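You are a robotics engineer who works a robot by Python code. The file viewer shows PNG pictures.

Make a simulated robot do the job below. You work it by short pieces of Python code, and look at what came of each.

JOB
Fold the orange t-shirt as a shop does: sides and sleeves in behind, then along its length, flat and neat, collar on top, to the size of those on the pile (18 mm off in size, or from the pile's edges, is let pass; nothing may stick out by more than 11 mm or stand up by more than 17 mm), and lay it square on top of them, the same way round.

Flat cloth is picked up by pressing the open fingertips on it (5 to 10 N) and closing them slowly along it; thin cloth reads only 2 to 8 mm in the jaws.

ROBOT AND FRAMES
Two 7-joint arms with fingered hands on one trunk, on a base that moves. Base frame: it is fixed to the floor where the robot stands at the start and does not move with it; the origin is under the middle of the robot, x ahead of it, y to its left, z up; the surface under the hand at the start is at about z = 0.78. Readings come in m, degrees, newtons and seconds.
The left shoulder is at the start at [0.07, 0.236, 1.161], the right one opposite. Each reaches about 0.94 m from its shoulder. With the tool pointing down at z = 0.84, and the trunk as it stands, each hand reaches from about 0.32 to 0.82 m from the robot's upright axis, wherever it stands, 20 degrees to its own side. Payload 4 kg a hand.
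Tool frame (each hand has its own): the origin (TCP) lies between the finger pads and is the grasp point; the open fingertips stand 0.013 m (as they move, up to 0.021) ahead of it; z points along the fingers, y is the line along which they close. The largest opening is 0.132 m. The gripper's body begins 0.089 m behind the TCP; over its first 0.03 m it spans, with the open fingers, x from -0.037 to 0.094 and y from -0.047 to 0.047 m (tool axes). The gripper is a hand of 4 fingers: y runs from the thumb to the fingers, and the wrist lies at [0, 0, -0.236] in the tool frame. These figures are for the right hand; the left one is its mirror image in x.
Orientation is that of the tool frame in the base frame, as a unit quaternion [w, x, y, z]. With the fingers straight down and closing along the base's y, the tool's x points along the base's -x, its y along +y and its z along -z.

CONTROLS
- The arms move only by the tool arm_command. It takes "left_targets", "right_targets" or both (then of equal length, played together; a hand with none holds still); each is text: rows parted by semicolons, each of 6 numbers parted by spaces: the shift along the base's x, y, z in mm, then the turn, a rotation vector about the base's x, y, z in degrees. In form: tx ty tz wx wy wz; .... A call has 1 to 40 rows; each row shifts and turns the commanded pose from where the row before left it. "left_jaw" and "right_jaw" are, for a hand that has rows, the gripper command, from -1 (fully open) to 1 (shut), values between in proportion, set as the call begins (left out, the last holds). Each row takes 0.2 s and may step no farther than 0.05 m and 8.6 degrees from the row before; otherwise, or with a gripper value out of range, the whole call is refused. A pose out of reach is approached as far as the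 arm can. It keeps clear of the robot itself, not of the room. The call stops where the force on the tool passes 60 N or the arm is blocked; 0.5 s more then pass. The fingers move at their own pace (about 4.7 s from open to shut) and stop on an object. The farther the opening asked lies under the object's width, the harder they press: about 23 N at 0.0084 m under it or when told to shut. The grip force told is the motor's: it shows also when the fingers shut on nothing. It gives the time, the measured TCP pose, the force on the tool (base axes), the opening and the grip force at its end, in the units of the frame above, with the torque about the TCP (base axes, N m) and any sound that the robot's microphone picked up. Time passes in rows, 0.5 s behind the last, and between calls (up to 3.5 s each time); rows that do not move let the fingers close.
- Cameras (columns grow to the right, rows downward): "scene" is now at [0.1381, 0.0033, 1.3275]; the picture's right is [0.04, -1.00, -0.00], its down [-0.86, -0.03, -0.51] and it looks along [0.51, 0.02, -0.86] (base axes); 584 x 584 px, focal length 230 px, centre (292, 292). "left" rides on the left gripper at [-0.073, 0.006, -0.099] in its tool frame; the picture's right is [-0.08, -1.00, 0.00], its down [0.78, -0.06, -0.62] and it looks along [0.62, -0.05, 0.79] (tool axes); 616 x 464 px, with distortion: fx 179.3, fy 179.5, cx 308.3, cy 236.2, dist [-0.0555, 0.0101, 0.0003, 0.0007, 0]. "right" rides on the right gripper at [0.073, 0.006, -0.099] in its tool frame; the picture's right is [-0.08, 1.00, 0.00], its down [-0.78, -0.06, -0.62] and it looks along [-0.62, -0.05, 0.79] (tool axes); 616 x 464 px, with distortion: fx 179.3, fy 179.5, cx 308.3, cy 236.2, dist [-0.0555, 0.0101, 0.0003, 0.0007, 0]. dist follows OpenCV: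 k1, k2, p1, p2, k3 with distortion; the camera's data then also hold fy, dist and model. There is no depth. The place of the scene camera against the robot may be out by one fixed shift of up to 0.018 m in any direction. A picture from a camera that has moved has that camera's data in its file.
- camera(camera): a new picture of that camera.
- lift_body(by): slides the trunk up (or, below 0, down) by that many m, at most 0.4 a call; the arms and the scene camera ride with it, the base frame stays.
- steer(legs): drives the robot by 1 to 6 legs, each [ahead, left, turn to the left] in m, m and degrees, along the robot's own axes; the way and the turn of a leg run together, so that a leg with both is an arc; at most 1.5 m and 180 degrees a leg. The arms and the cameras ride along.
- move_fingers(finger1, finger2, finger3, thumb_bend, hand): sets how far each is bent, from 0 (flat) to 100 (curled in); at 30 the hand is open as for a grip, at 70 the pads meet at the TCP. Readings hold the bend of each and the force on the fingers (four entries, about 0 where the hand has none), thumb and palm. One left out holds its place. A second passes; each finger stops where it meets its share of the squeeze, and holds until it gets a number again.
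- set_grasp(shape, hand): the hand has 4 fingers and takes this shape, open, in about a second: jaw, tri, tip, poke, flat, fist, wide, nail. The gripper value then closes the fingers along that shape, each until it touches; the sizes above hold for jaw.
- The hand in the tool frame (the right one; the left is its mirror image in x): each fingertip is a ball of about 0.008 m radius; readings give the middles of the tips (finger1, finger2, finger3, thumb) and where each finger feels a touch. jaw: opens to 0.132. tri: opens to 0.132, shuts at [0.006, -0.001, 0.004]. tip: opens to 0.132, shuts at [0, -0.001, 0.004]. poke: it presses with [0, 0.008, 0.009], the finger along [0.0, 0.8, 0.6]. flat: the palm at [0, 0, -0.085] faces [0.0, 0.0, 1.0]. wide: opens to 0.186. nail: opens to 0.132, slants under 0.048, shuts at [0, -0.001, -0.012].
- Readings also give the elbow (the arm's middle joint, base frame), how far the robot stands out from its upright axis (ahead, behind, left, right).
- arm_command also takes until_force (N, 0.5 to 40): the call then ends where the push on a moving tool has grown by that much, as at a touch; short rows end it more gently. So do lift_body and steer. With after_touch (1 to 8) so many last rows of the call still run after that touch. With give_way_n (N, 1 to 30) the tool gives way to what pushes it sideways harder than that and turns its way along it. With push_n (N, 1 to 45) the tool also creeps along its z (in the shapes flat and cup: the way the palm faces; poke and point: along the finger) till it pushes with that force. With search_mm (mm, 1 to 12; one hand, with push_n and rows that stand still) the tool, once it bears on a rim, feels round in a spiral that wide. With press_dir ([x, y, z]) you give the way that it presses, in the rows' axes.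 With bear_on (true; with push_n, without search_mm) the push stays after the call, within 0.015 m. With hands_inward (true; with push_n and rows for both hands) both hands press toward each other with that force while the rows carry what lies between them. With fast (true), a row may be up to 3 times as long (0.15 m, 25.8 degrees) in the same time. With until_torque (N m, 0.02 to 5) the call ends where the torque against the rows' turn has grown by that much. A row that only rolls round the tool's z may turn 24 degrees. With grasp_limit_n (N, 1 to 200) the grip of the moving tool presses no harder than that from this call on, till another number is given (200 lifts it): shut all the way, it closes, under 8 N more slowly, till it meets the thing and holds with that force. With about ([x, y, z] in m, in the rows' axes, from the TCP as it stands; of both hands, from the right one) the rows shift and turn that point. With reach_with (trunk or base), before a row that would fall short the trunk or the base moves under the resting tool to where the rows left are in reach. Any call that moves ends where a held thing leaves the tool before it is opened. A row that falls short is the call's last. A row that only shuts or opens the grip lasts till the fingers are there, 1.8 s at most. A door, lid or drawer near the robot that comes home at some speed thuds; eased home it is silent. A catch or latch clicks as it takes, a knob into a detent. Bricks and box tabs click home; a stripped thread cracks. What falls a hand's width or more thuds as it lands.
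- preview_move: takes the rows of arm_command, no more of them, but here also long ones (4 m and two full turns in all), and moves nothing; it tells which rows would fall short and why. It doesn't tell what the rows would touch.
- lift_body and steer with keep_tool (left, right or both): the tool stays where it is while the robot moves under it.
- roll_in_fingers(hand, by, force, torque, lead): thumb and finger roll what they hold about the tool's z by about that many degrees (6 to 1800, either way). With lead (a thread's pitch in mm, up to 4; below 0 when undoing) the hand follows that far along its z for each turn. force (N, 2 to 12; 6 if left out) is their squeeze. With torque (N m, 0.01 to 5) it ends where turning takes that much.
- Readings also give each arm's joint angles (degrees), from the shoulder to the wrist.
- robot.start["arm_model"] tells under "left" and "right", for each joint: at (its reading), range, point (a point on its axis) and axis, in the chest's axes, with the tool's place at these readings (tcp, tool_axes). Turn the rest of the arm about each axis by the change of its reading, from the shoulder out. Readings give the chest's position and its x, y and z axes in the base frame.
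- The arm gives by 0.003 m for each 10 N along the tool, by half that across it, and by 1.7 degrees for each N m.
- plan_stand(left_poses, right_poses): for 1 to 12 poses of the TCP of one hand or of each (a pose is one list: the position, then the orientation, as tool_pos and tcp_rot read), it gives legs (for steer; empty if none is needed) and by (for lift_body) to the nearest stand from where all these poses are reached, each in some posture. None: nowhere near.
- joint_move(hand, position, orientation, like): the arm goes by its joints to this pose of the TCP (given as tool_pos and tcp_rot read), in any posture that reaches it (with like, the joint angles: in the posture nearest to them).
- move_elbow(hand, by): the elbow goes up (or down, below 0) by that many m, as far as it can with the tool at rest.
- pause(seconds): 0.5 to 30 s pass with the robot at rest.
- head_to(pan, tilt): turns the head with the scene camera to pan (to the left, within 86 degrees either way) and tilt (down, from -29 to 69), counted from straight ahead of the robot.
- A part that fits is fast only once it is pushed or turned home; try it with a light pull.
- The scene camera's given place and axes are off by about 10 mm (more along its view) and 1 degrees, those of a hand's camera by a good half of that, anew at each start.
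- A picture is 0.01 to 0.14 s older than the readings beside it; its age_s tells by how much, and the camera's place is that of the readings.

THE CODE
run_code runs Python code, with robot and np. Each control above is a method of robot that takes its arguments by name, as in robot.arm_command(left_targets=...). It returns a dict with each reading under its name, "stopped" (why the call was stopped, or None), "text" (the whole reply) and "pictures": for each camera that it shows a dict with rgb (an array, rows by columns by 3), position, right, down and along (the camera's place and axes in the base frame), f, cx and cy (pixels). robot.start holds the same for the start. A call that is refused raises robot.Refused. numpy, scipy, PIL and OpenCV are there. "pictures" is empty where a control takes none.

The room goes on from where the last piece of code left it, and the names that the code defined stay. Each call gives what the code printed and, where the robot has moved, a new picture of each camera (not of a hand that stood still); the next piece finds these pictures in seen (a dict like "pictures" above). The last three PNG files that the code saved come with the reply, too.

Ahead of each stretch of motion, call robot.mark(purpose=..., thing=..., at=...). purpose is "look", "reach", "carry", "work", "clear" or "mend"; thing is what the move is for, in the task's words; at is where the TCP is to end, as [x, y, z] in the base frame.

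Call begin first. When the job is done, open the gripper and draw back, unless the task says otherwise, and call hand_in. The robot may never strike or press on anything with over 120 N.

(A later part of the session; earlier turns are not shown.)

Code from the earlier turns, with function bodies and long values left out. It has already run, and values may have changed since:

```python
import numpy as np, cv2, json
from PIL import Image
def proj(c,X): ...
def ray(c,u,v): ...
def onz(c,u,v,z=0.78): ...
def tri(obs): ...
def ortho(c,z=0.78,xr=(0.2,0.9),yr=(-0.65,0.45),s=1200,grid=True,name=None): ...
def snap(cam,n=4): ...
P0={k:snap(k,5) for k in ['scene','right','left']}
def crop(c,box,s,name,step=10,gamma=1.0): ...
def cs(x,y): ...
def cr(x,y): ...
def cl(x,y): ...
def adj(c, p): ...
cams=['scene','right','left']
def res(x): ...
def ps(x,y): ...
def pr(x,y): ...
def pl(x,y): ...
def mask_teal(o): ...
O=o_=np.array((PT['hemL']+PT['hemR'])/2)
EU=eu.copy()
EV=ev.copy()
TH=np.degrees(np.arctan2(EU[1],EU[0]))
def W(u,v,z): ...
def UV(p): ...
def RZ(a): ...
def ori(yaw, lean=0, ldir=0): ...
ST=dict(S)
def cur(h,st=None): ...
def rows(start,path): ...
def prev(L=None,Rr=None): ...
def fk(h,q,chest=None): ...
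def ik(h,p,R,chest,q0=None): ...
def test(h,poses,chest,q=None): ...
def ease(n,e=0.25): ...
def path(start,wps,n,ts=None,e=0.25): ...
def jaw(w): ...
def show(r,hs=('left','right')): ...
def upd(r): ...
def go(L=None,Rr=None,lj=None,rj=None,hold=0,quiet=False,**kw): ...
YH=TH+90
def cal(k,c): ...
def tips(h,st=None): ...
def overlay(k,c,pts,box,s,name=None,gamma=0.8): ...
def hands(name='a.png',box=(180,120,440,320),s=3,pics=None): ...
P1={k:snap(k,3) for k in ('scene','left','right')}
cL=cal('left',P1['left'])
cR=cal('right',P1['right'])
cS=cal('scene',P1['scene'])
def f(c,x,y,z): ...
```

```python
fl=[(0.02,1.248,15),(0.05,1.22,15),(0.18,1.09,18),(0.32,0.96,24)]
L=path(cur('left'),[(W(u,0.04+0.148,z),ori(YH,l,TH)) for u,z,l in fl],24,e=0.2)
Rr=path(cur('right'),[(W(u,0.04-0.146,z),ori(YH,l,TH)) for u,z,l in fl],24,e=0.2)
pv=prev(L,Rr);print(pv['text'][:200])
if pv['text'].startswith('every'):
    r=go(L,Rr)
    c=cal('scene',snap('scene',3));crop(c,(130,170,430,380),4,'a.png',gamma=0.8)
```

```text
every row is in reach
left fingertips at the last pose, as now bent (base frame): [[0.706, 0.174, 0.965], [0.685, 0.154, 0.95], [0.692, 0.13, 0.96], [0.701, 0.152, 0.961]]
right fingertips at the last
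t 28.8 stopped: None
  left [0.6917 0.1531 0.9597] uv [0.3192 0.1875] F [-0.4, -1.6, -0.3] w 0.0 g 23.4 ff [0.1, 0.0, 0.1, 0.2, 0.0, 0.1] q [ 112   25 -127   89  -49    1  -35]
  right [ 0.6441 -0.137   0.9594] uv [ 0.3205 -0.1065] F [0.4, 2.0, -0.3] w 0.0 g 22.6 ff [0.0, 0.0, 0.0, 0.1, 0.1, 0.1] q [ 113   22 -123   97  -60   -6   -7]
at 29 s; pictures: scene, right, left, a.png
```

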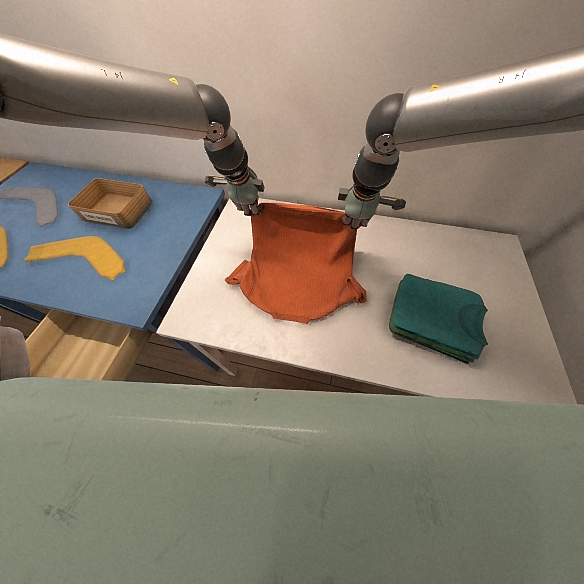

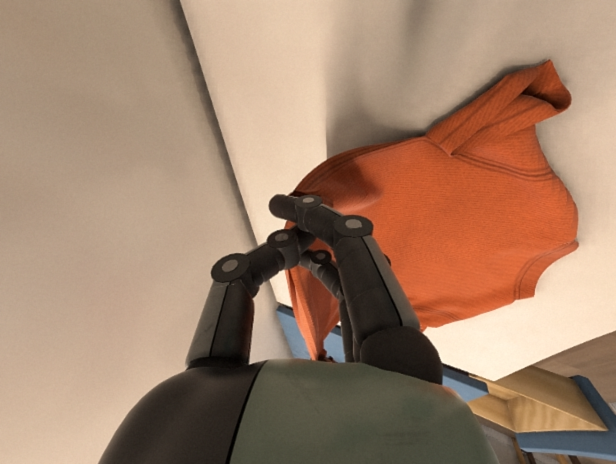

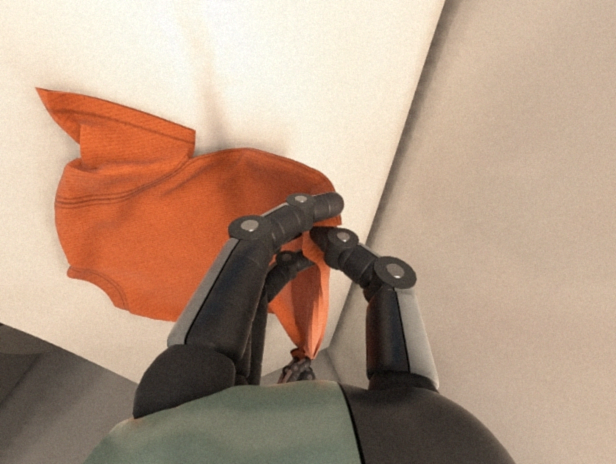

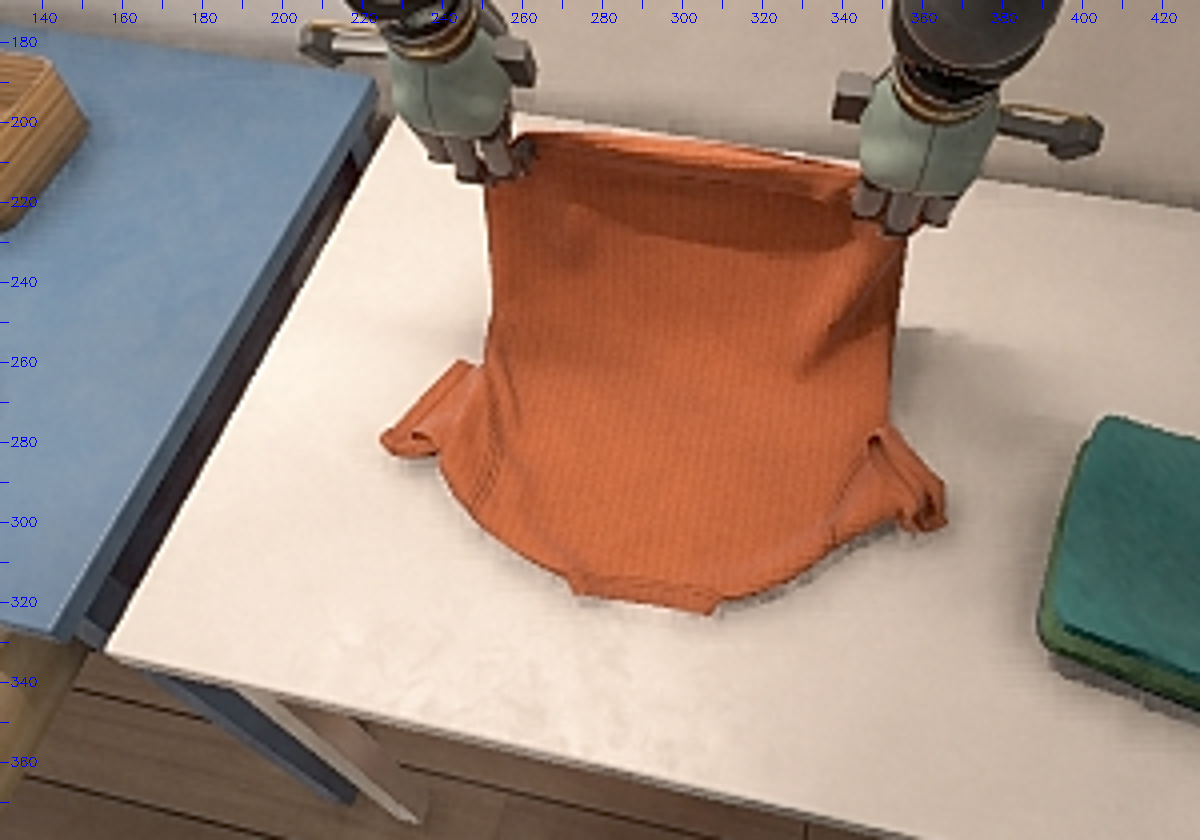

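```python
P2={k:snap(k,3) for k in ('scene','left','right')}
a=overlay('left',P2['left'],[],(20,60,260,330),3);b=overlay('right',P2['right'],[],(370,40,610,310),3)
Image.fromarray(np.hstack([a,b])).save('a.png')
def top(c,z=0.783,ur=(-0.08,0.6),vr=(-0.4,0.42),s=1400,grid=True,name=None,gamma=0.8,step=0.05):
    Wd=int((vr[1]-vr[0])*s);H=int((ur[1]-ur[0])*s)
    vv=vr[1]-(np.arange(Wd)+.5)/s;uu=ur[1]-(np.arange(H)+.5)/s
    XY=O+uu[:,None,None]*EU+vv[None,:,None]*EV
    X=np.concatenate([XY,np.full((H,Wd,1),z)],-1)
    uv=np.nan_to_num(proj(c,X),nan=-10).clip(-50,2000).astype(np.float32)
    o=cv2.remap(np.ascontiguousarray(c['rgb']),uv[...,0],uv[...,1],cv2.INTER_CUBIC)
    o=(255*(o/255.)**gamma).astype(np.uint8)
    if grid:
        g=o.copy()
        for x in np.arange(np.ceil(ur[0]/step)*step,ur[1],step):
            r=int((ur[1]-x)*s);cv2.line(g,(0,r),(Wd,r),(0,255,255),1);cv2.putText(o,'%.2f'%x,(2,r-2),0,0.45,(0,0,255),1)
        for y in np.arange(np.ceil(vr[0]/step)*step,vr[1],step):
            q=int((vr[1]-y)*s);cv2.line(g,(q,0),(q,H),(0,255,255),1);cv2.putText(o,'%.2f'%y,(q+2,12),0,0.45,(0,0,255),1)
        o=cv2.addWeighted(o,0.72,g,0.28,0)
    if name: Image.fromarray(o).save(name)
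    return o
top(cal('scene',P2['scene']),name='b.png')
Image.fromarray(np.vstack([top(cal(k,P2[k]),ur=(0,0.36),vr=(-0.3,0.38)) for k in ('left','right')])).save('c.png')
```

```text
at 29 s; pictures: a.png, b.png, c.png
```

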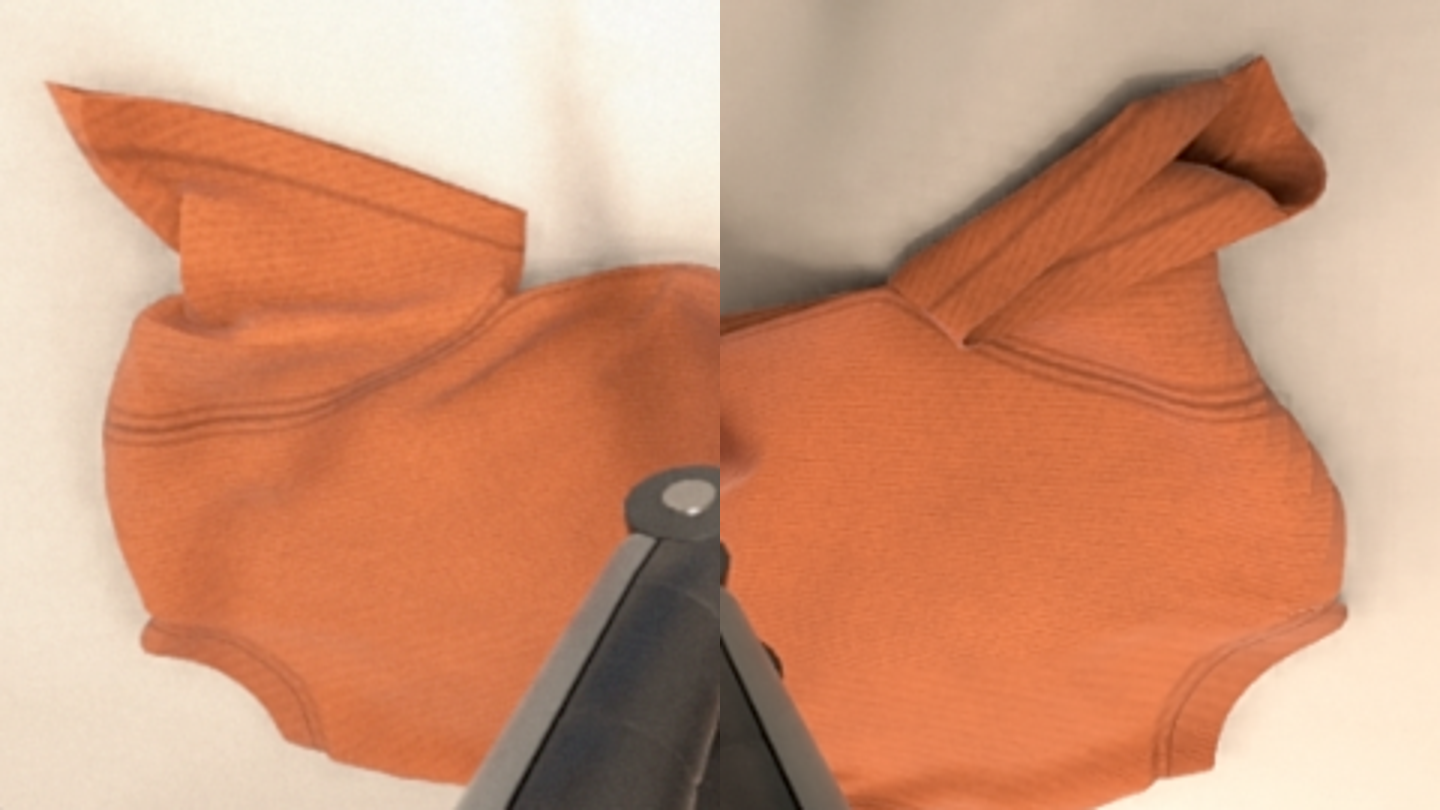

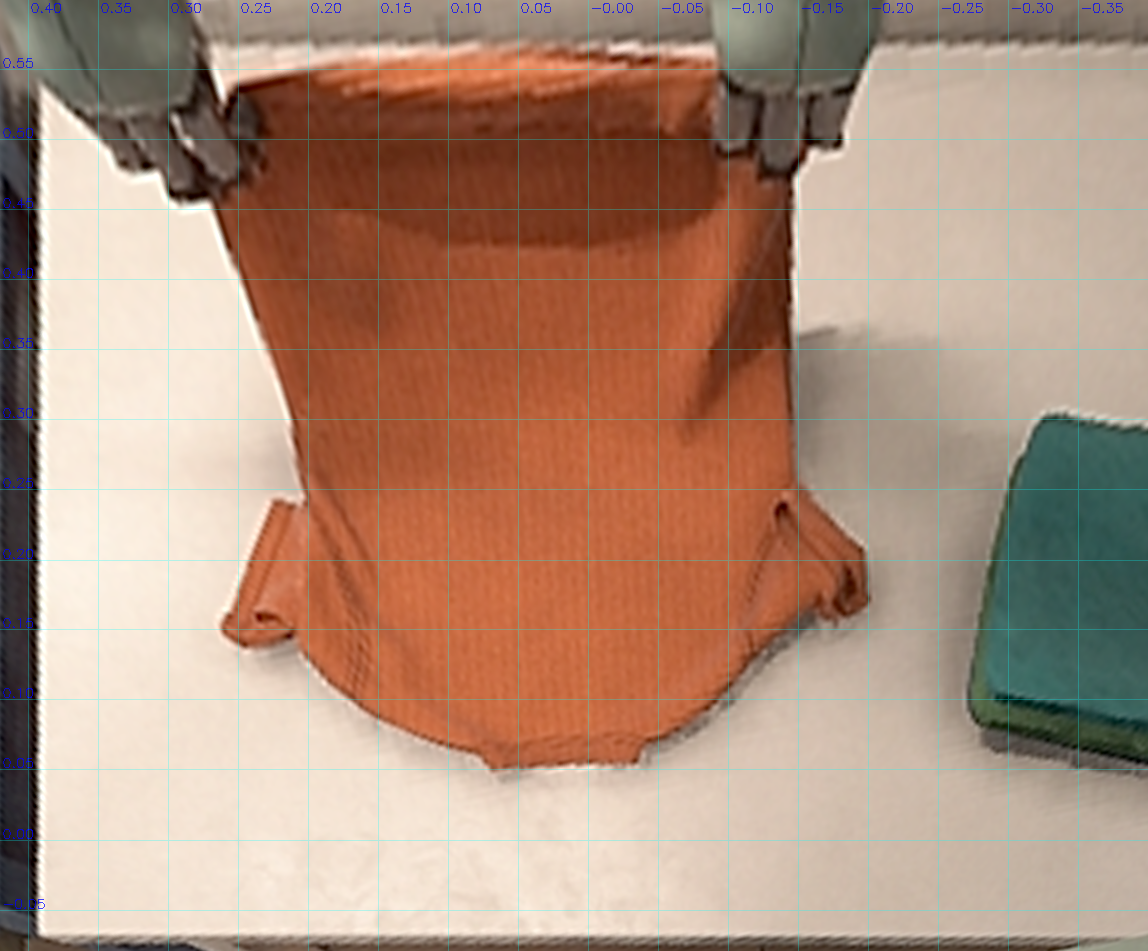

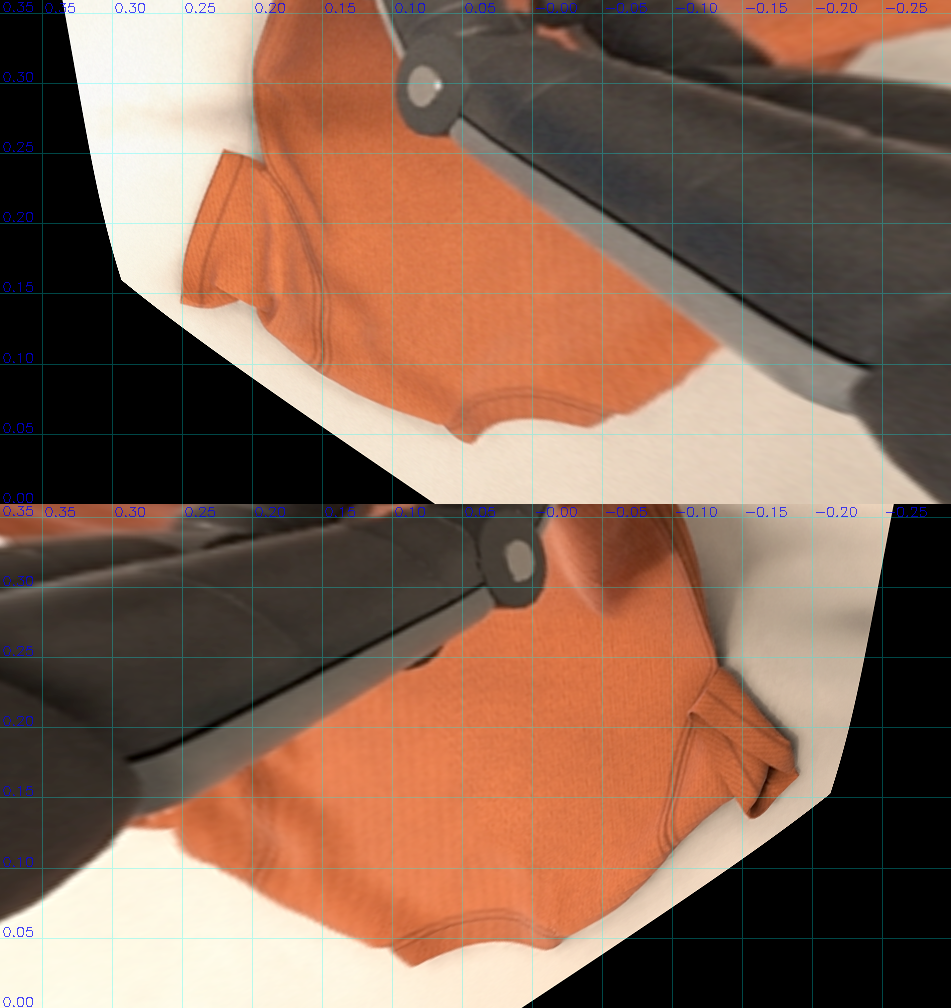

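```python
def stand_now(): 
    b=ST['robot x, y, heading'];return (b[0],b[1],b[2],ST['chest position'][2])
def SW(u,v,dh,z=1.161): p=W(u,v,0);return (p[0],p[1],TH+dh,z)
def xf(poses,st):
    n=stand_now();dR=RZ(n[2]-st[2]);out=[]
    for p,R in poses:
        q=dR.apply(np.array(p)-[st[0],st[1],st[3]])+[n[0],n[1],n[3]];out.append((q,dR*R))
    return out
def pvs(L,Rr,st):
    r=prev(xf(L,st) if L else None,xf(Rr,st) if Rr else None);return r['text'].split('\nleft fingertips')[0].split('\nright fingertips')[0]
def arc(u,v0,v1,yaw,leans=None,ldir=None,n=4,z0=0.797,z1=0.81):
    out=[];c=(v0+v1)/2;r=(v0-v1)/2
    for i in range(n+1):
        a=np.pi*i/n;l=0 if leans is None else leans*i/n
        out.append((W(u,c+r*np.cos(a),z0+(z1-z0)*i/n+0.9*abs(r)*np.sin(a)),ori(yaw,l,ldir or 0)))
    return out
for st in [(-0.18,0.0,0),(-0.18,0.0,12),(-0.18,0.0,24),(-0.2,0.03,20)]:
    near=arc(0.21,0.27,-0.02,TH);far=arc(0.51,0.19,0.06,TH)
    near=[(near[0][0]+[0,0,0.1],near[0][1])]+near;far=[(far[0][0]+[0,0,0.1],far[0][1])]+far
    print(st,pvs(near,far,SW(*st)))
for st in [(-0.18,0.0,0),(-0.18,-0.05,-10),(-0.2,-0.08,-20)]:
    near=arc(0.21,-0.21,0.08,TH);far=arc(0.51,-0.13,0.0,TH+180)
    near=[(near[0][0]+[0,0,0.1],near[0][1])]+near;far=[(far[0][0]+[0,0,0.1],far[0][1])]+far
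    print('R',st,pvs(far,near,SW(*st)))
```

```text
(-0.18, 0.0, 0) left hand would fall short: row 5 (row 5: the arm would meet the other arm; short by 0.012 m and 0.0 degrees; another posture of the arm reaches the last pose; with reach_with the robot looks for a place from which the rows are in reach)
right hand would fall short: row 1, 2, 3, 4, 5, 6 (row 1: the arm would meet the robot's body; short by 0.137 m and 34.0 degrees; another posture of the arm reaches the last pose; with reach_with the robot looks for a place from which the rows are in reach)
(-0.18, 0.0, 12) right hand would fall short: row 1, 2, 3, 4 (row 1: joint 2, 3 at its end (1 is at the shoulder); short by 0.05 m and 24.0 degrees; another posture of the arm reaches the last pose; with reach_with the robot looks for a place from which the rows are in reach)
(-0.18, 0.0, 24) every row is in reach
(-0.2, 0.03, 20) right hand would fall short: row 1, 2, 3 (row 1: joint 3 at its end (1 is at the shoulder); short by 0.01 m and 9.0 degrees; another posture of the arm reaches the last pose; with reach_with the robot looks for a place from which the rows are in reach)
R (-0.18, 0.0, 0) left hand would fall short: row 1, 2, 3, 4, 5, 6 (row 1: joint 2, 3 at its end (1 is at the shoulder); short by 0.085 m and 30.0 degrees; another posture of the arm reaches the last pose; with reach_with the robot looks for a place from which the rows are in reach)
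right hand would fall short: row 5 (row 5: the arm would meet the other arm; short by 0.06 m and 0.0 degrees; another posture of the arm reaches the last pose; with reach_with the robot looks for a place from which the rows are in reach)
R (-0.18, -0.05, -10) every row is in reach
R (-0.2, -0.08, -20) right hand would fall short: row 5, 6 (row 5: the arm would meet the robot's body; short by 0.048 m and 0.0 degrees; no clear posture reaches the last pose from here; it does with the base 0.0 m ahead and 0.1 to the left; it does with the tool turned by [28.0, 10.0, 0.0] degrees about the base axes; with reach_with the robot looks for a place from which the rows are in reach)
at 29 s; pictures: scene
```

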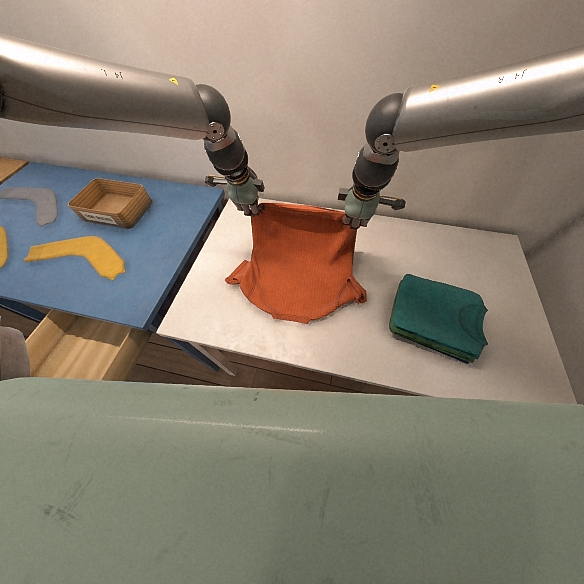

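```python
def drive(u,v,dh,**kw):
    n=stand_now();t=SW(u,v,dh);d=RZ(-n[2]).apply([t[0]-n[0],t[1]-n[1],0]);turn=t[2]-n[2]
    # an arc: ahead/left run along the turning axes
    a=np.radians(turn)
    if abs(a)>1e-3:
        A=np.array([[np.sin(a),np.cos(a)-1],[1-np.cos(a),np.sin(a)]])/a;d2=np.linalg.solve(A,d[:2])
    else: d2=d[:2]
    r=upd(robot.steer(legs=[[float(d2[0]),float(d2[1]),float(turn)]],**kw));show(r);b=r['robot x, y, heading'];print('base',b,UV(b[:2]).round(3),round(b[2]-TH,1));return r
r=drive(-0.185,-0.015,-TH-0.1,keep_tool='both')
r=upd(robot.lift_body(by=-0.09,keep_tool='both'));show(r);print(r['chest position'])
fl=[(0.41,0.88,12),(0.475,0.825,3),(0.50,0.812,0)]
L=path(cur('left'),[(W(u,0.04+0.148,z),ori(YH,l,TH)) for u,z,l in fl],14,e=0.25)
Rr=path(cur('right'),[(W(u,0.04-0.146,z),ori(YH,l,TH)) for u,z,l in fl],14,e=0.25)
pv=prev(L,Rr);print(pv['text'][:400])
if pv['text'].startswith('every') and r['stopped'] is None:
    r=go(L,Rr)
    P3={k:snap(k,3) for k in ('scene','left','right')}
    top(cal('scene',P3['scene']),name='b.png')
```

```text
t 33.2 stopped: None
  left [0.6901 0.1551 0.9601] uv [0.3173 0.1892] F [-0.1, -1.7, -0.2] w 0.0 g 23.2 ff [0.0, 0.1, 0.0, 0.0, 0.0, 0.1] q [ 118   29 -124  122  -56  -13  -12]
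  right [ 0.6429 -0.1343  0.9598] uv [ 0.3188 -0.1041] F [0.5, 2.0, -0.2] w 0.0 g 23.2 ff [0.1, 0.0, 0.0, 0.0, 0.0, 0.0] q [ 118   33 -123  132  -68  -16   14]
base [0.1534, 0.0363, 0.7] [-0.192 -0.017] 10.3
t 35.1 stopped: None
  left [0.6897 0.1545 0.961 ] uv [0.317  0.1885] F [-0.1, -1.5, -0.3] w 0.0 g 22.8 ff [0.1, 0.0, 0.1, 0.1, 0.0, 0.0] q [ 128   31 -119  123  -62   -1  -11]
  right [ 0.6429 -0.1347  0.9604] uv [ 0.3189 -0.1045] F [0.3, 1.7, -0.3] w 0.0 g 23.4 ff [0.1, 0.1, 0.0, 0.0, 0.1, 0.0] q [ 130   36 -116  133  -73   -2   13]
[0.1598, 0.0362, 1.1609]
every row is in reach
left fingertips at the last pose, as now bent (base frame): [[0.885, 0.145, 0.811], [0.859, 0.126, 0.805], [0.869, 0.101, 0.809], [0.878, 0.123, 0.808]]
right fingertips at the last pose, as now bent (base frame): [[0.828, -0.19, 0.812], [0.808, -0.164, 0.804], [0.831, -0.144, 0.81], [0.819, -0.165, 0.813]]
t 39.1 stopped: None
  left [0.8675 0.1237 0.8124] uv [0.4975 0.1877] F [-0.2, -1.5, -0.1] w 0.0 g 22.9 ff [0.0, 0.0, 0.0, 0.0, 0.0, 0.1] q [  95  -10 -142   29  -62   47  -51]
  right [ 0.8213 -0.1652  0.8123] uv [ 0.4999 -0.1049] F [0.3, 1.7, 0.1] w 0.0 g 23.4 ff [0.0, 0.0, 0.1, 0.0, 0.1, 0.1] q [ 102   18 -126   63  -65   24  -33]
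at 39 s; pictures: scene, right, left, b.png
```

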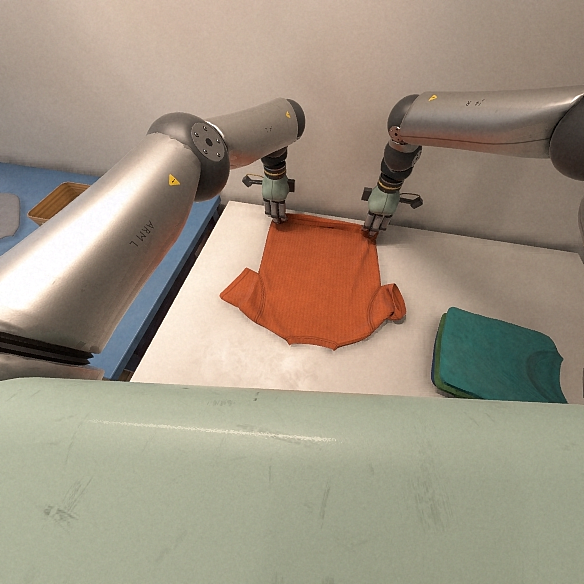

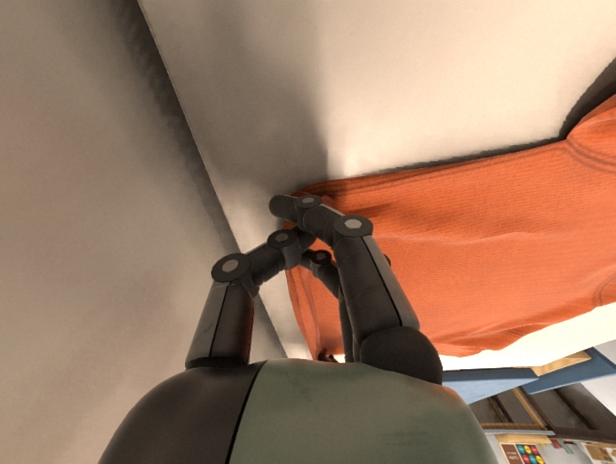

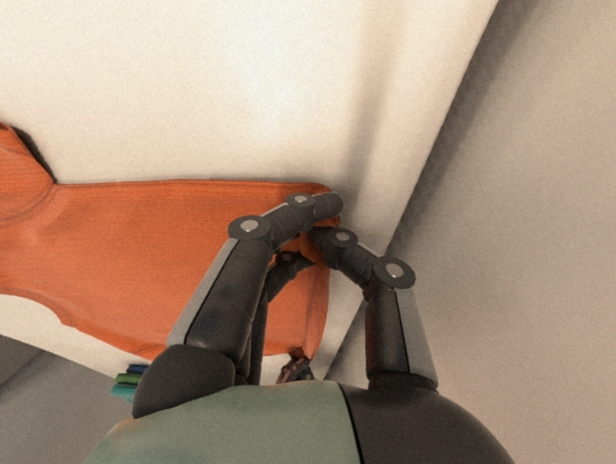

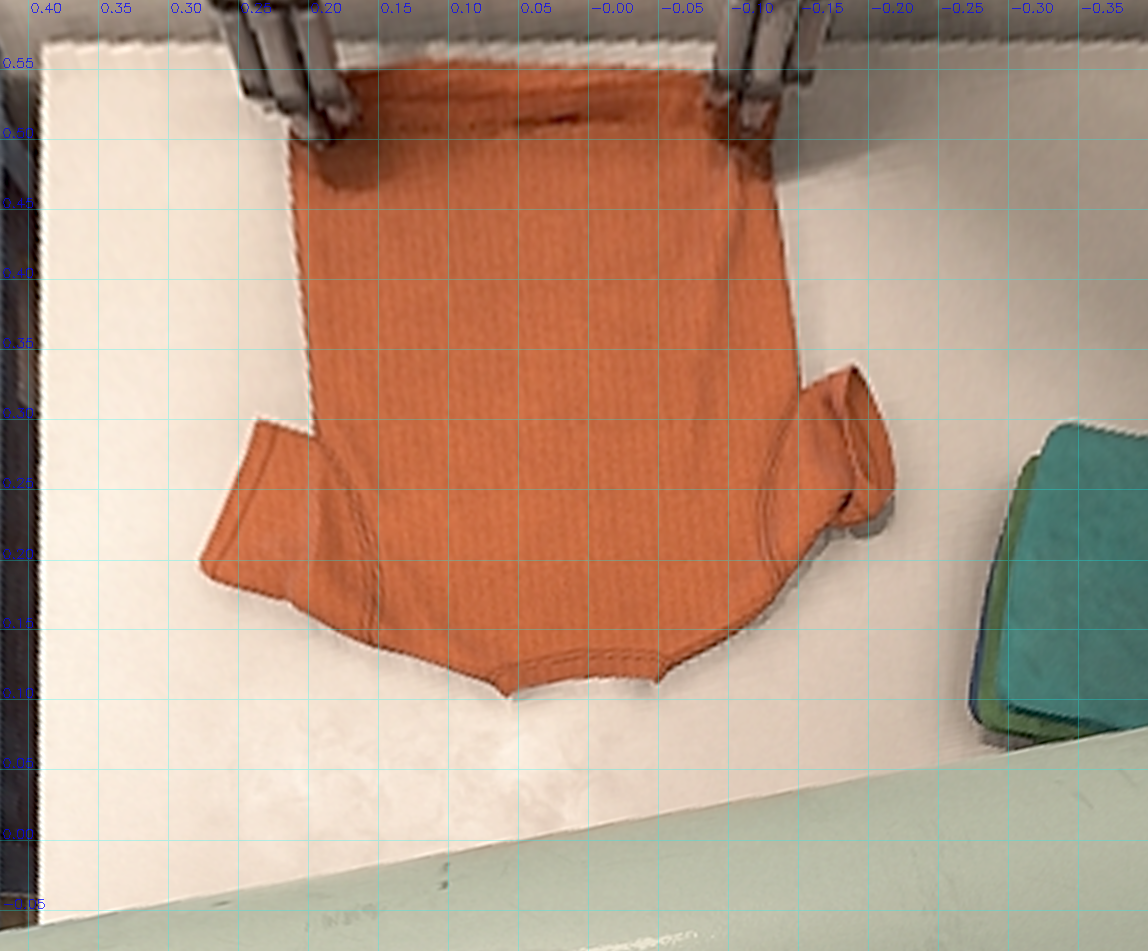

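```python
robot.mark(purpose='clear',thing='hem of the orange t-shirt',at=list(map(float,W(0.33,-0.16,0.92))))
L=path(cur('left'),[(W(0.493,0.187,0.848),ori(YH))],4);Rr=path(cur('right'),[(W(0.495,-0.105,0.848),ori(YH))],4)
r=go(L,Rr,quiet=True)
r=go([],[],lj=jaw(0.05),rj=jaw(0.05),hold=8)
P4={k:snap(k,2) for k in ('scene','left','right')}
top(cal('scene',P4['scene']),name='b.png');hands('a.png',pics={k:P4[k] for k in ('left','right')})
```

```text
t 42.9 stopped: None
  left [0.8629 0.1242 0.8479] uv [0.4929 0.1874] F [-0.1, 0.0, -0.1] w 0.0498 g 0.0 ff [0.1, 0.0, 0.0, 0.0, 0.0, 0.1] q [ 100   -9 -140   32  -66   48  -52]
  right [ 0.8163 -0.1655  0.8478] uv [ 0.495 -0.106] F [0.5, 0.2, -0.1] w 0.0495 g 0.1 ff [0.0, 0.1, 0.0, 0.0, 0.0, 0.0] q [ 106   19 -125   65  -69   26  -33]
at 43 s; pictures: scene, right, left, b.png, a.png
```

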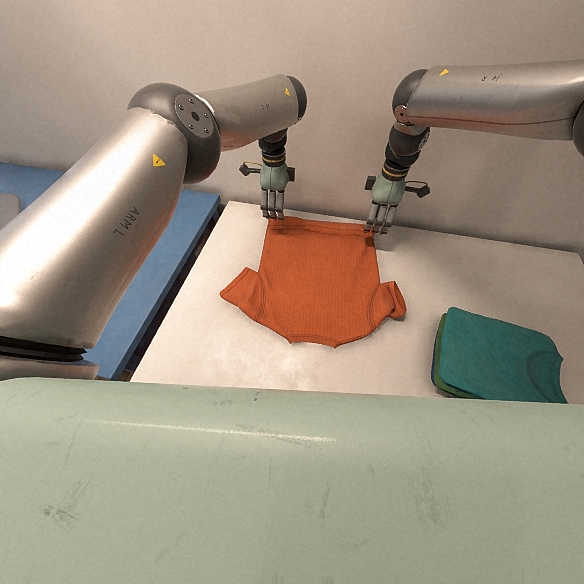

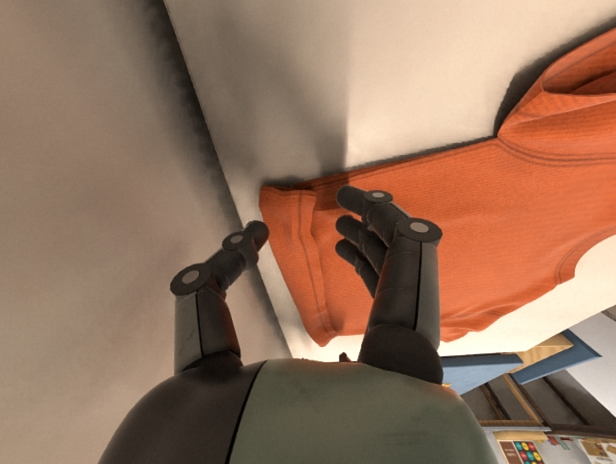

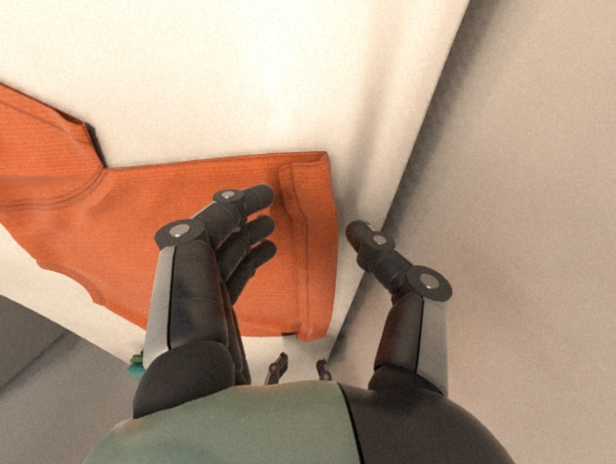

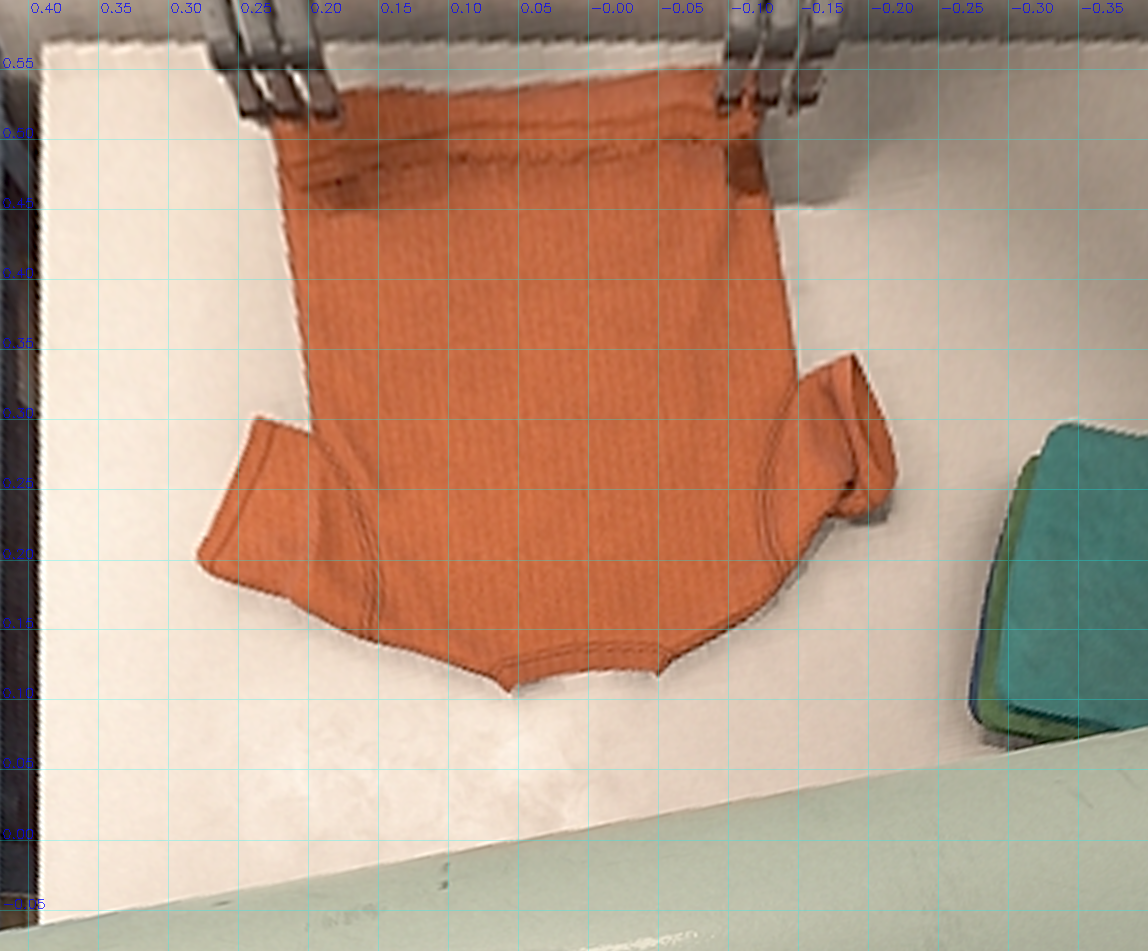

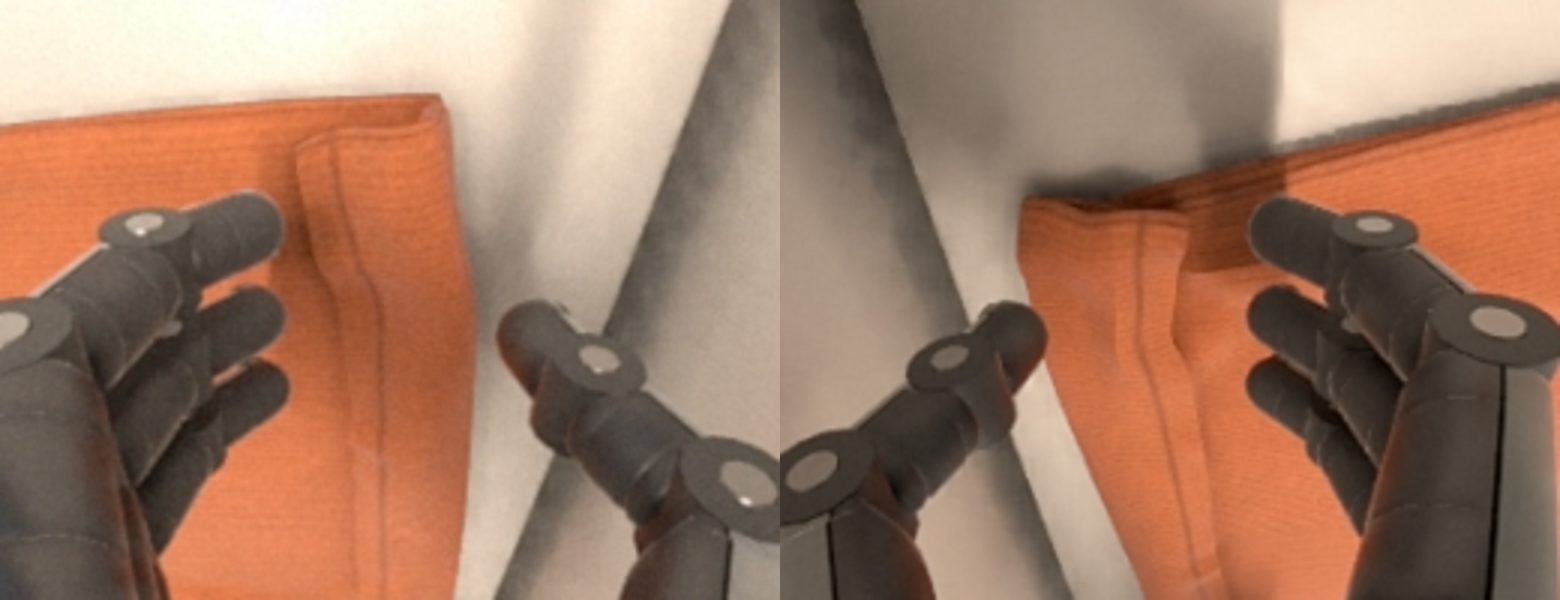

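```python
P4={k:snap(k,6) for k in ('scene','left','right')}
crop(P4['left'],(250,140,360,360),5,'l.png',gamma=0.9);crop(P4['right'],(245,150,355,370),5,'r.png',gamma=0.9)
Image.fromarray(np.hstack([np.array(Image.open(n)) for n in ('l.png','r.png')])).save('a.png')
crop(P4['scene'],(210,195,420,360),7,'b.png',gamma=0.9)
crop(P4['right'],(440,10,616,300),4,'c.png',gamma=0.9)
```

```text
at 43 s; pictures: a.png, b.png, c.png
```

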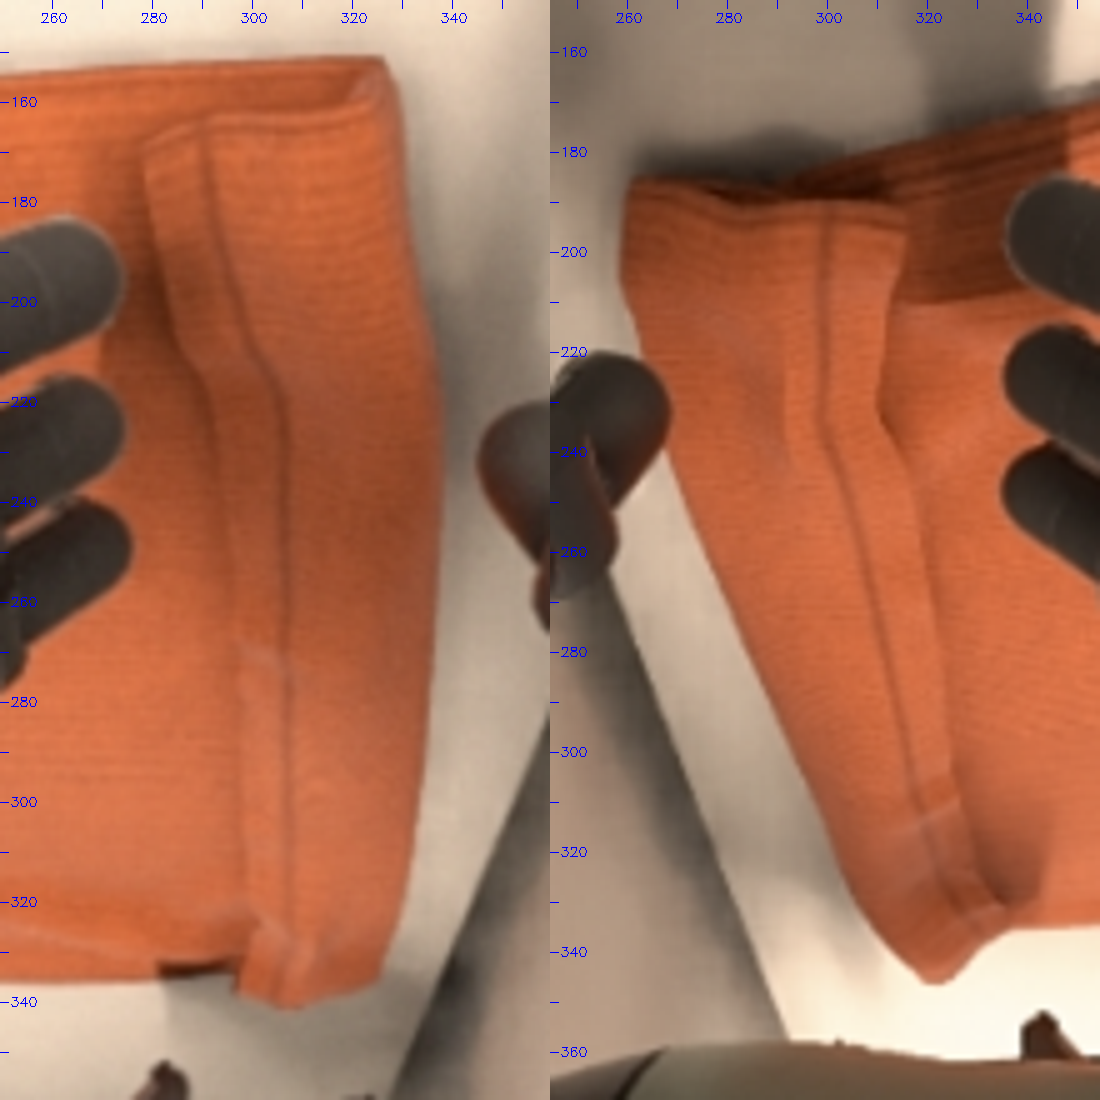

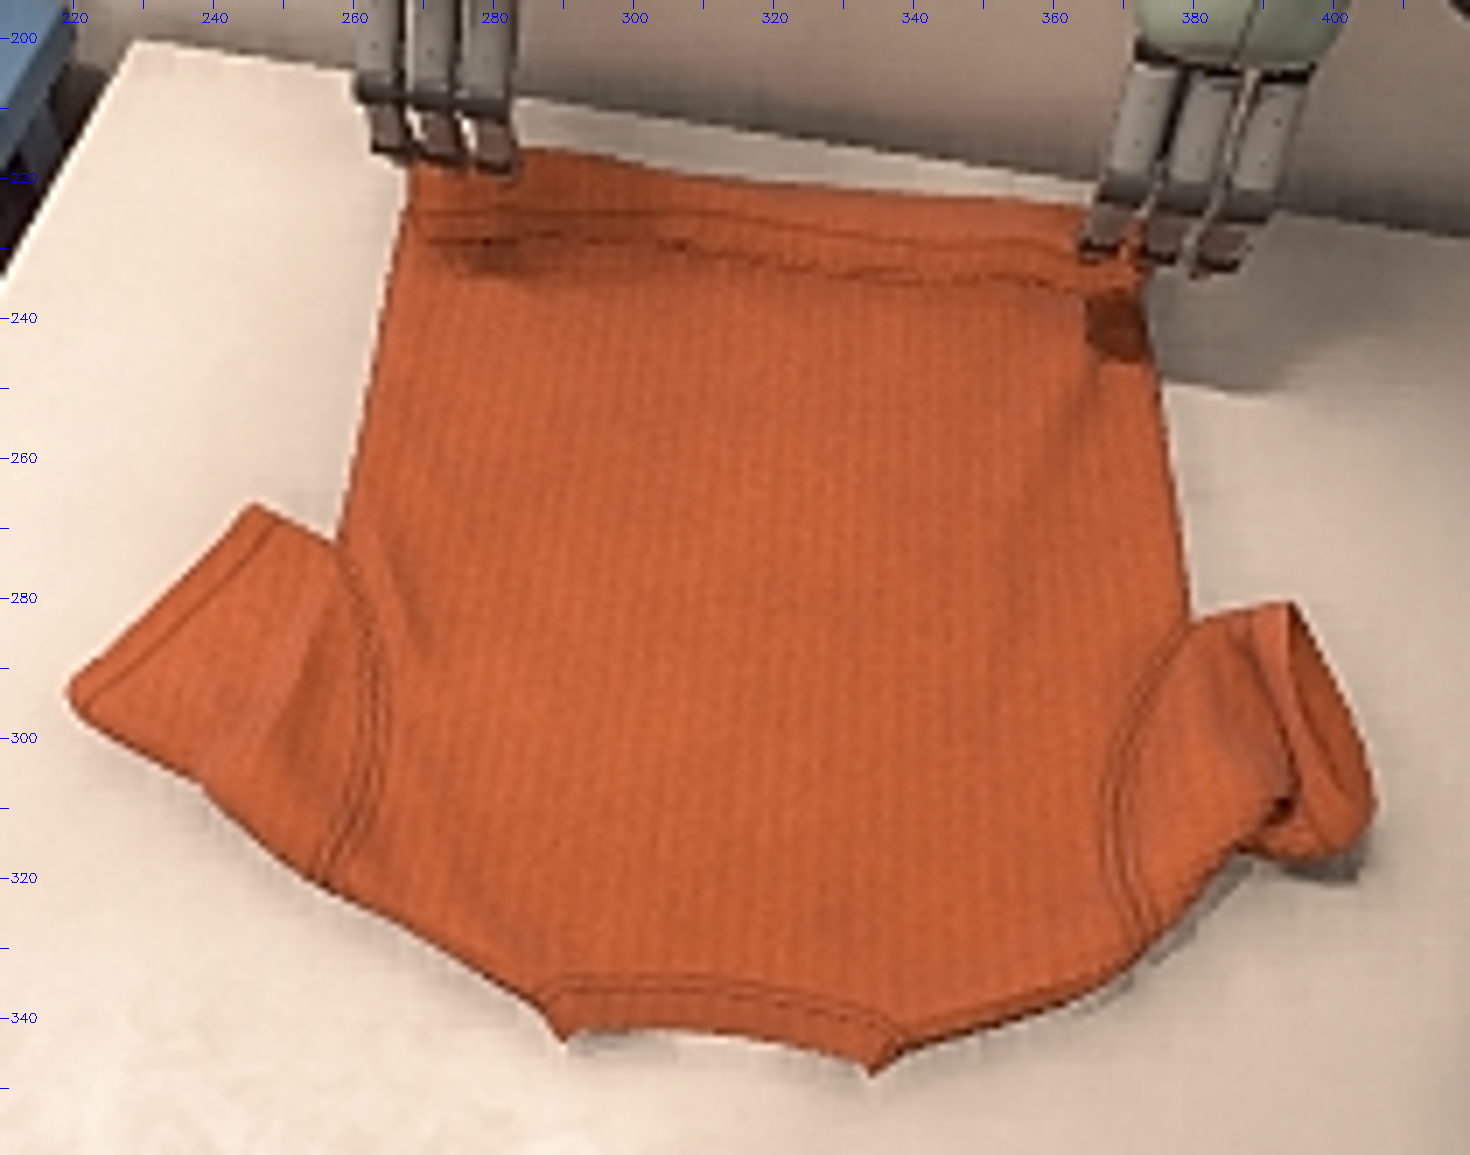

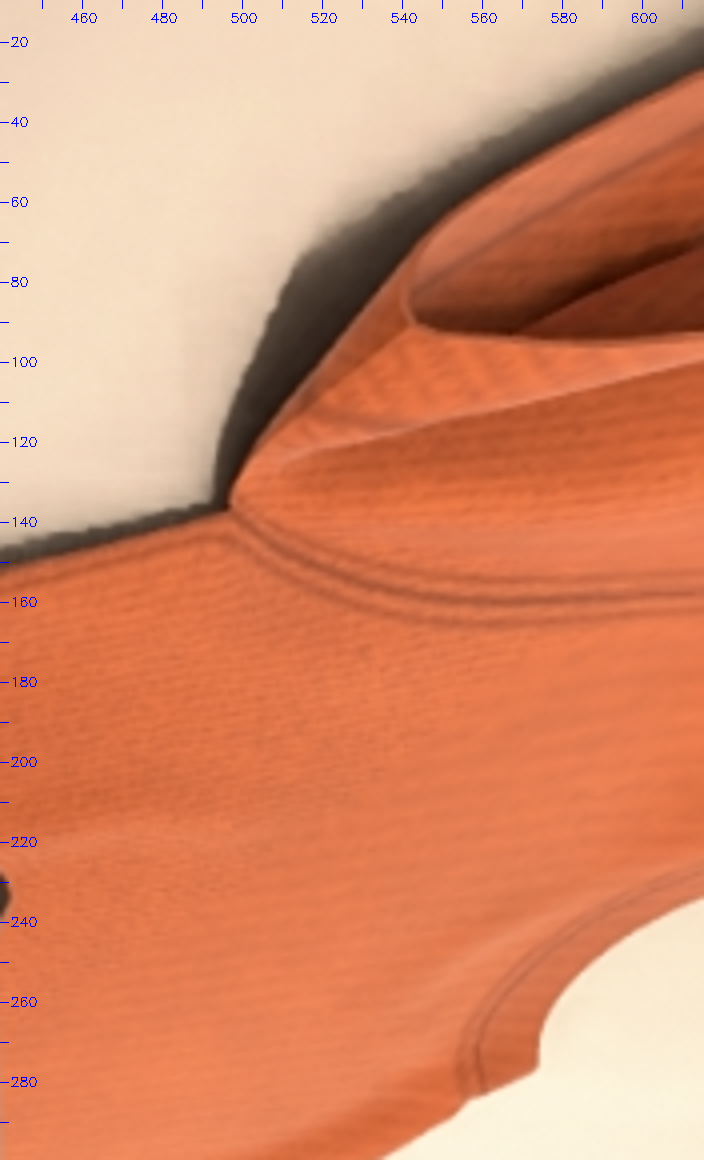

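```python
C4={k:cal(k,P4[k]) for k in P4}
def T(C,**kw):
    X,e=tri([(C[k],*uv) for k,uv in kw.items()]);return np.r_[UV(X),X[2]].round(4),e
print('lipL',T(C4,left=(278.5,168),right=(336,331.5),scene=(270.5,229)))
print('lipR',T(C4,right=(315.5,192),left=(296,338),scene=(372,236.5)))
print('foldL',T(C4,left=(326,151),right=(322,346)))
print('foldR',T(C4,right=(260,185),left=(326,335)))
print('pitL',T(C4,left=(105,168),scene=(257.5,272)))
print('pitR',T(C4,right=(496.5,136.5),scene=(379.5,283.5)))
print('slRlow',T(C4,right=(542,89),scene=(393.5,280.5)))
print('colR',T(C4,right=(574,276),scene=(334,348)))
for k in ('left','right'):
    print(k,[UV(onz(C4[k],*p,0.79)).round(3) for p in ({'left':[(279,175),(289,215),(294,240),(297,270)],'right':[(315,200),(310,232),(318,250),(322,280)]}[k])])
print('edge',UV(onz(C4['left'],400,238,0.779)),UV(onz(C4['left'],470,0,0.779)),UV(onz(C4['right'],165,0,0.779)),UV(onz(C4['right'],230,200,0.779)))
```

```text
lipL (array([0.4638, 0.2059, 0.7839]), [array([-1.7,  0.4]), array([-0.7, -0.3]), array([-0.2, -0.1])])
lipR (array([ 0.4887, -0.112 ,  0.7988]), [array([-2.6, -4.6]), array([-1.9,  0.6]), array([-1.3, -0.7])])
foldL (array([0.498 , 0.228 , 0.8036]), [array([-6.5, -0.6]), array([-2.3,  0.3])])
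foldR (array([ 0.5458, -0.113 ,  0.7868]), [array([-6.7,  1.6]), array([-3.2, -1.1])])
pitL (array([0.295 , 0.1962, 0.7778]), [array([-2.4, -2.2]), array([ 0.8, -0.1])])
pitR (array([ 0.3271, -0.1449,  0.7859]), [array([ 4.2, -5.3]), array([-1.5, -0.6])])
slRlow (array([ 0.3307, -0.1758,  0.8053]), [array([ 7.5, -8.3]), array([-1.6, -0.4])])
colR (array([ 0.132 , -0.0092,  0.8095]), [array([ 47.5, -23.6]), array([-14.6, -12.9])])
left [array([0.466, 0.202]), array([0.476, 0.163]), array([0.482, 0.131]), array([0.487, 0.081])]
right [array([ 0.488, -0.095]), array([ 0.496, -0.057]), array([ 0.488, -0.029]), array([0.485, 0.029])]
edge [0.605  0.1358] [0.5772 0.3129] [ 0.572  -0.2358] [ 0.5772 -0.098 ]
at 43 s; pictures: none, as the robot has not moved
```

```python
from scipy.ndimage import map_coordinates
SETS={'0':P0,'1':P1,'2':P2,'4':P4}
TAB=np.array([-0.065,0.574,-0.735,0.394,0.0,0.779])  # u0,u1,v0,v1,rot,z
def tabpt(tb,e,t):
    u0,u1,v0,v1,ro,z=tb
    uv={0:(u0+0*t,v0+(v1-v0)*t),1:(u1+0*t,v0+(v1-v0)*t),2:(u0+(u1-u0)*t,v0+0*t),3:(u0+(u1-u0)*t,v1+0*t)}[e]
    u=uv[0]*np.cos(ro)-uv[1]*np.sin(ro);v=uv[0]*np.sin(ro)+uv[1]*np.cos(ro)
    return np.c_[O+u[:,None]*EU+v[:,None]*EV,np.full(len(t),z)]
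def edges(c,tb,rad=7):
    g=c['rgb'].astype(float);lum=g.mean(2);H,Wd=lum.shape;out=[]
    cen=W(0.25,-0.1,0.779)
    for e in range(4):
        t=np.linspace(0.02,0.98,60);X=tabpt(tb,e,t);p=proj(c,X);p2=proj(c,tabpt(tb,e,t+0.002))
        inw={0:EU,1:-EU,2:EV,3:-EV}[e];pi=proj(c,X+np.r_[inw,0]*0.01)
        for i in range(len(t)):
            if not np.all(np.isfinite(p[i])) or not(15<p[i,0]<Wd-15 and 15<p[i,1]<H-15): continue
            d=X[i]-c['position']
            if d@c['along']/np.linalg.norm(d)<0.45: continue
            tg=p2[i]-p[i];n=np.array([-tg[1],tg[0]]);n/=np.linalg.norm(n)
            if n@(pi[i]-p[i])<0:n=-n
            s=np.arange(-rad-3,rad+3.01,0.25);q=p[i]+s[:,None]*n
            pr=map_coordinates(lum,[q[:,1],q[:,0]],order=1);gr=pr[8:]-pr[:-8];ss=s[4:-4]
            j=np.argmax(gr)
            if gr[j]<18 or abs(ss[j])>rad: continue
            qi=p[i]+(ss[j]+4)*n;col=g[int(qi[1]),int(qi[0])];qo=p[i]+(ss[j]-2.5)*n;co=g[int(qo[1]),int(qo[0])]
            if col.min()<125 or col.min()/col.max()<0.7 or co.mean()<35: continue
            w=np.clip(gr-0.6*gr[j],0,None)*(abs(ss-ss[j])<2);s0=(w*ss).sum()/w.sum()
            out.append((e,p[i]+s0*n))
    return out
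OBS=[];ims=[]
for sn,Pk in SETS.items():
    for k in cams:
        c=cal(k,Pk[k]);ed=edges(c,TAB);im=Pk[k]['rgb'].copy()
        for e,q in ed:
            cv2.circle(im,(int(q[0]+.5),int(q[1]+.5)),2,(255,0,0),-1);o,d=ray(Pk[k],*q)
            M=np.array([Pk[k]['right'],Pk[k]['down'],Pk[k]['along']]);OBS.append((sn,k,e,M@d))
        ims.append(cv2.resize(im[:464],(462,348)))
Image.fromarray(np.vstack([np.hstack(ims[3*i:3*i+3]) for i in range(4)])).save('a.png');print(len(OBS))
```

```text
896
at 43 s; pictures: a.png
```

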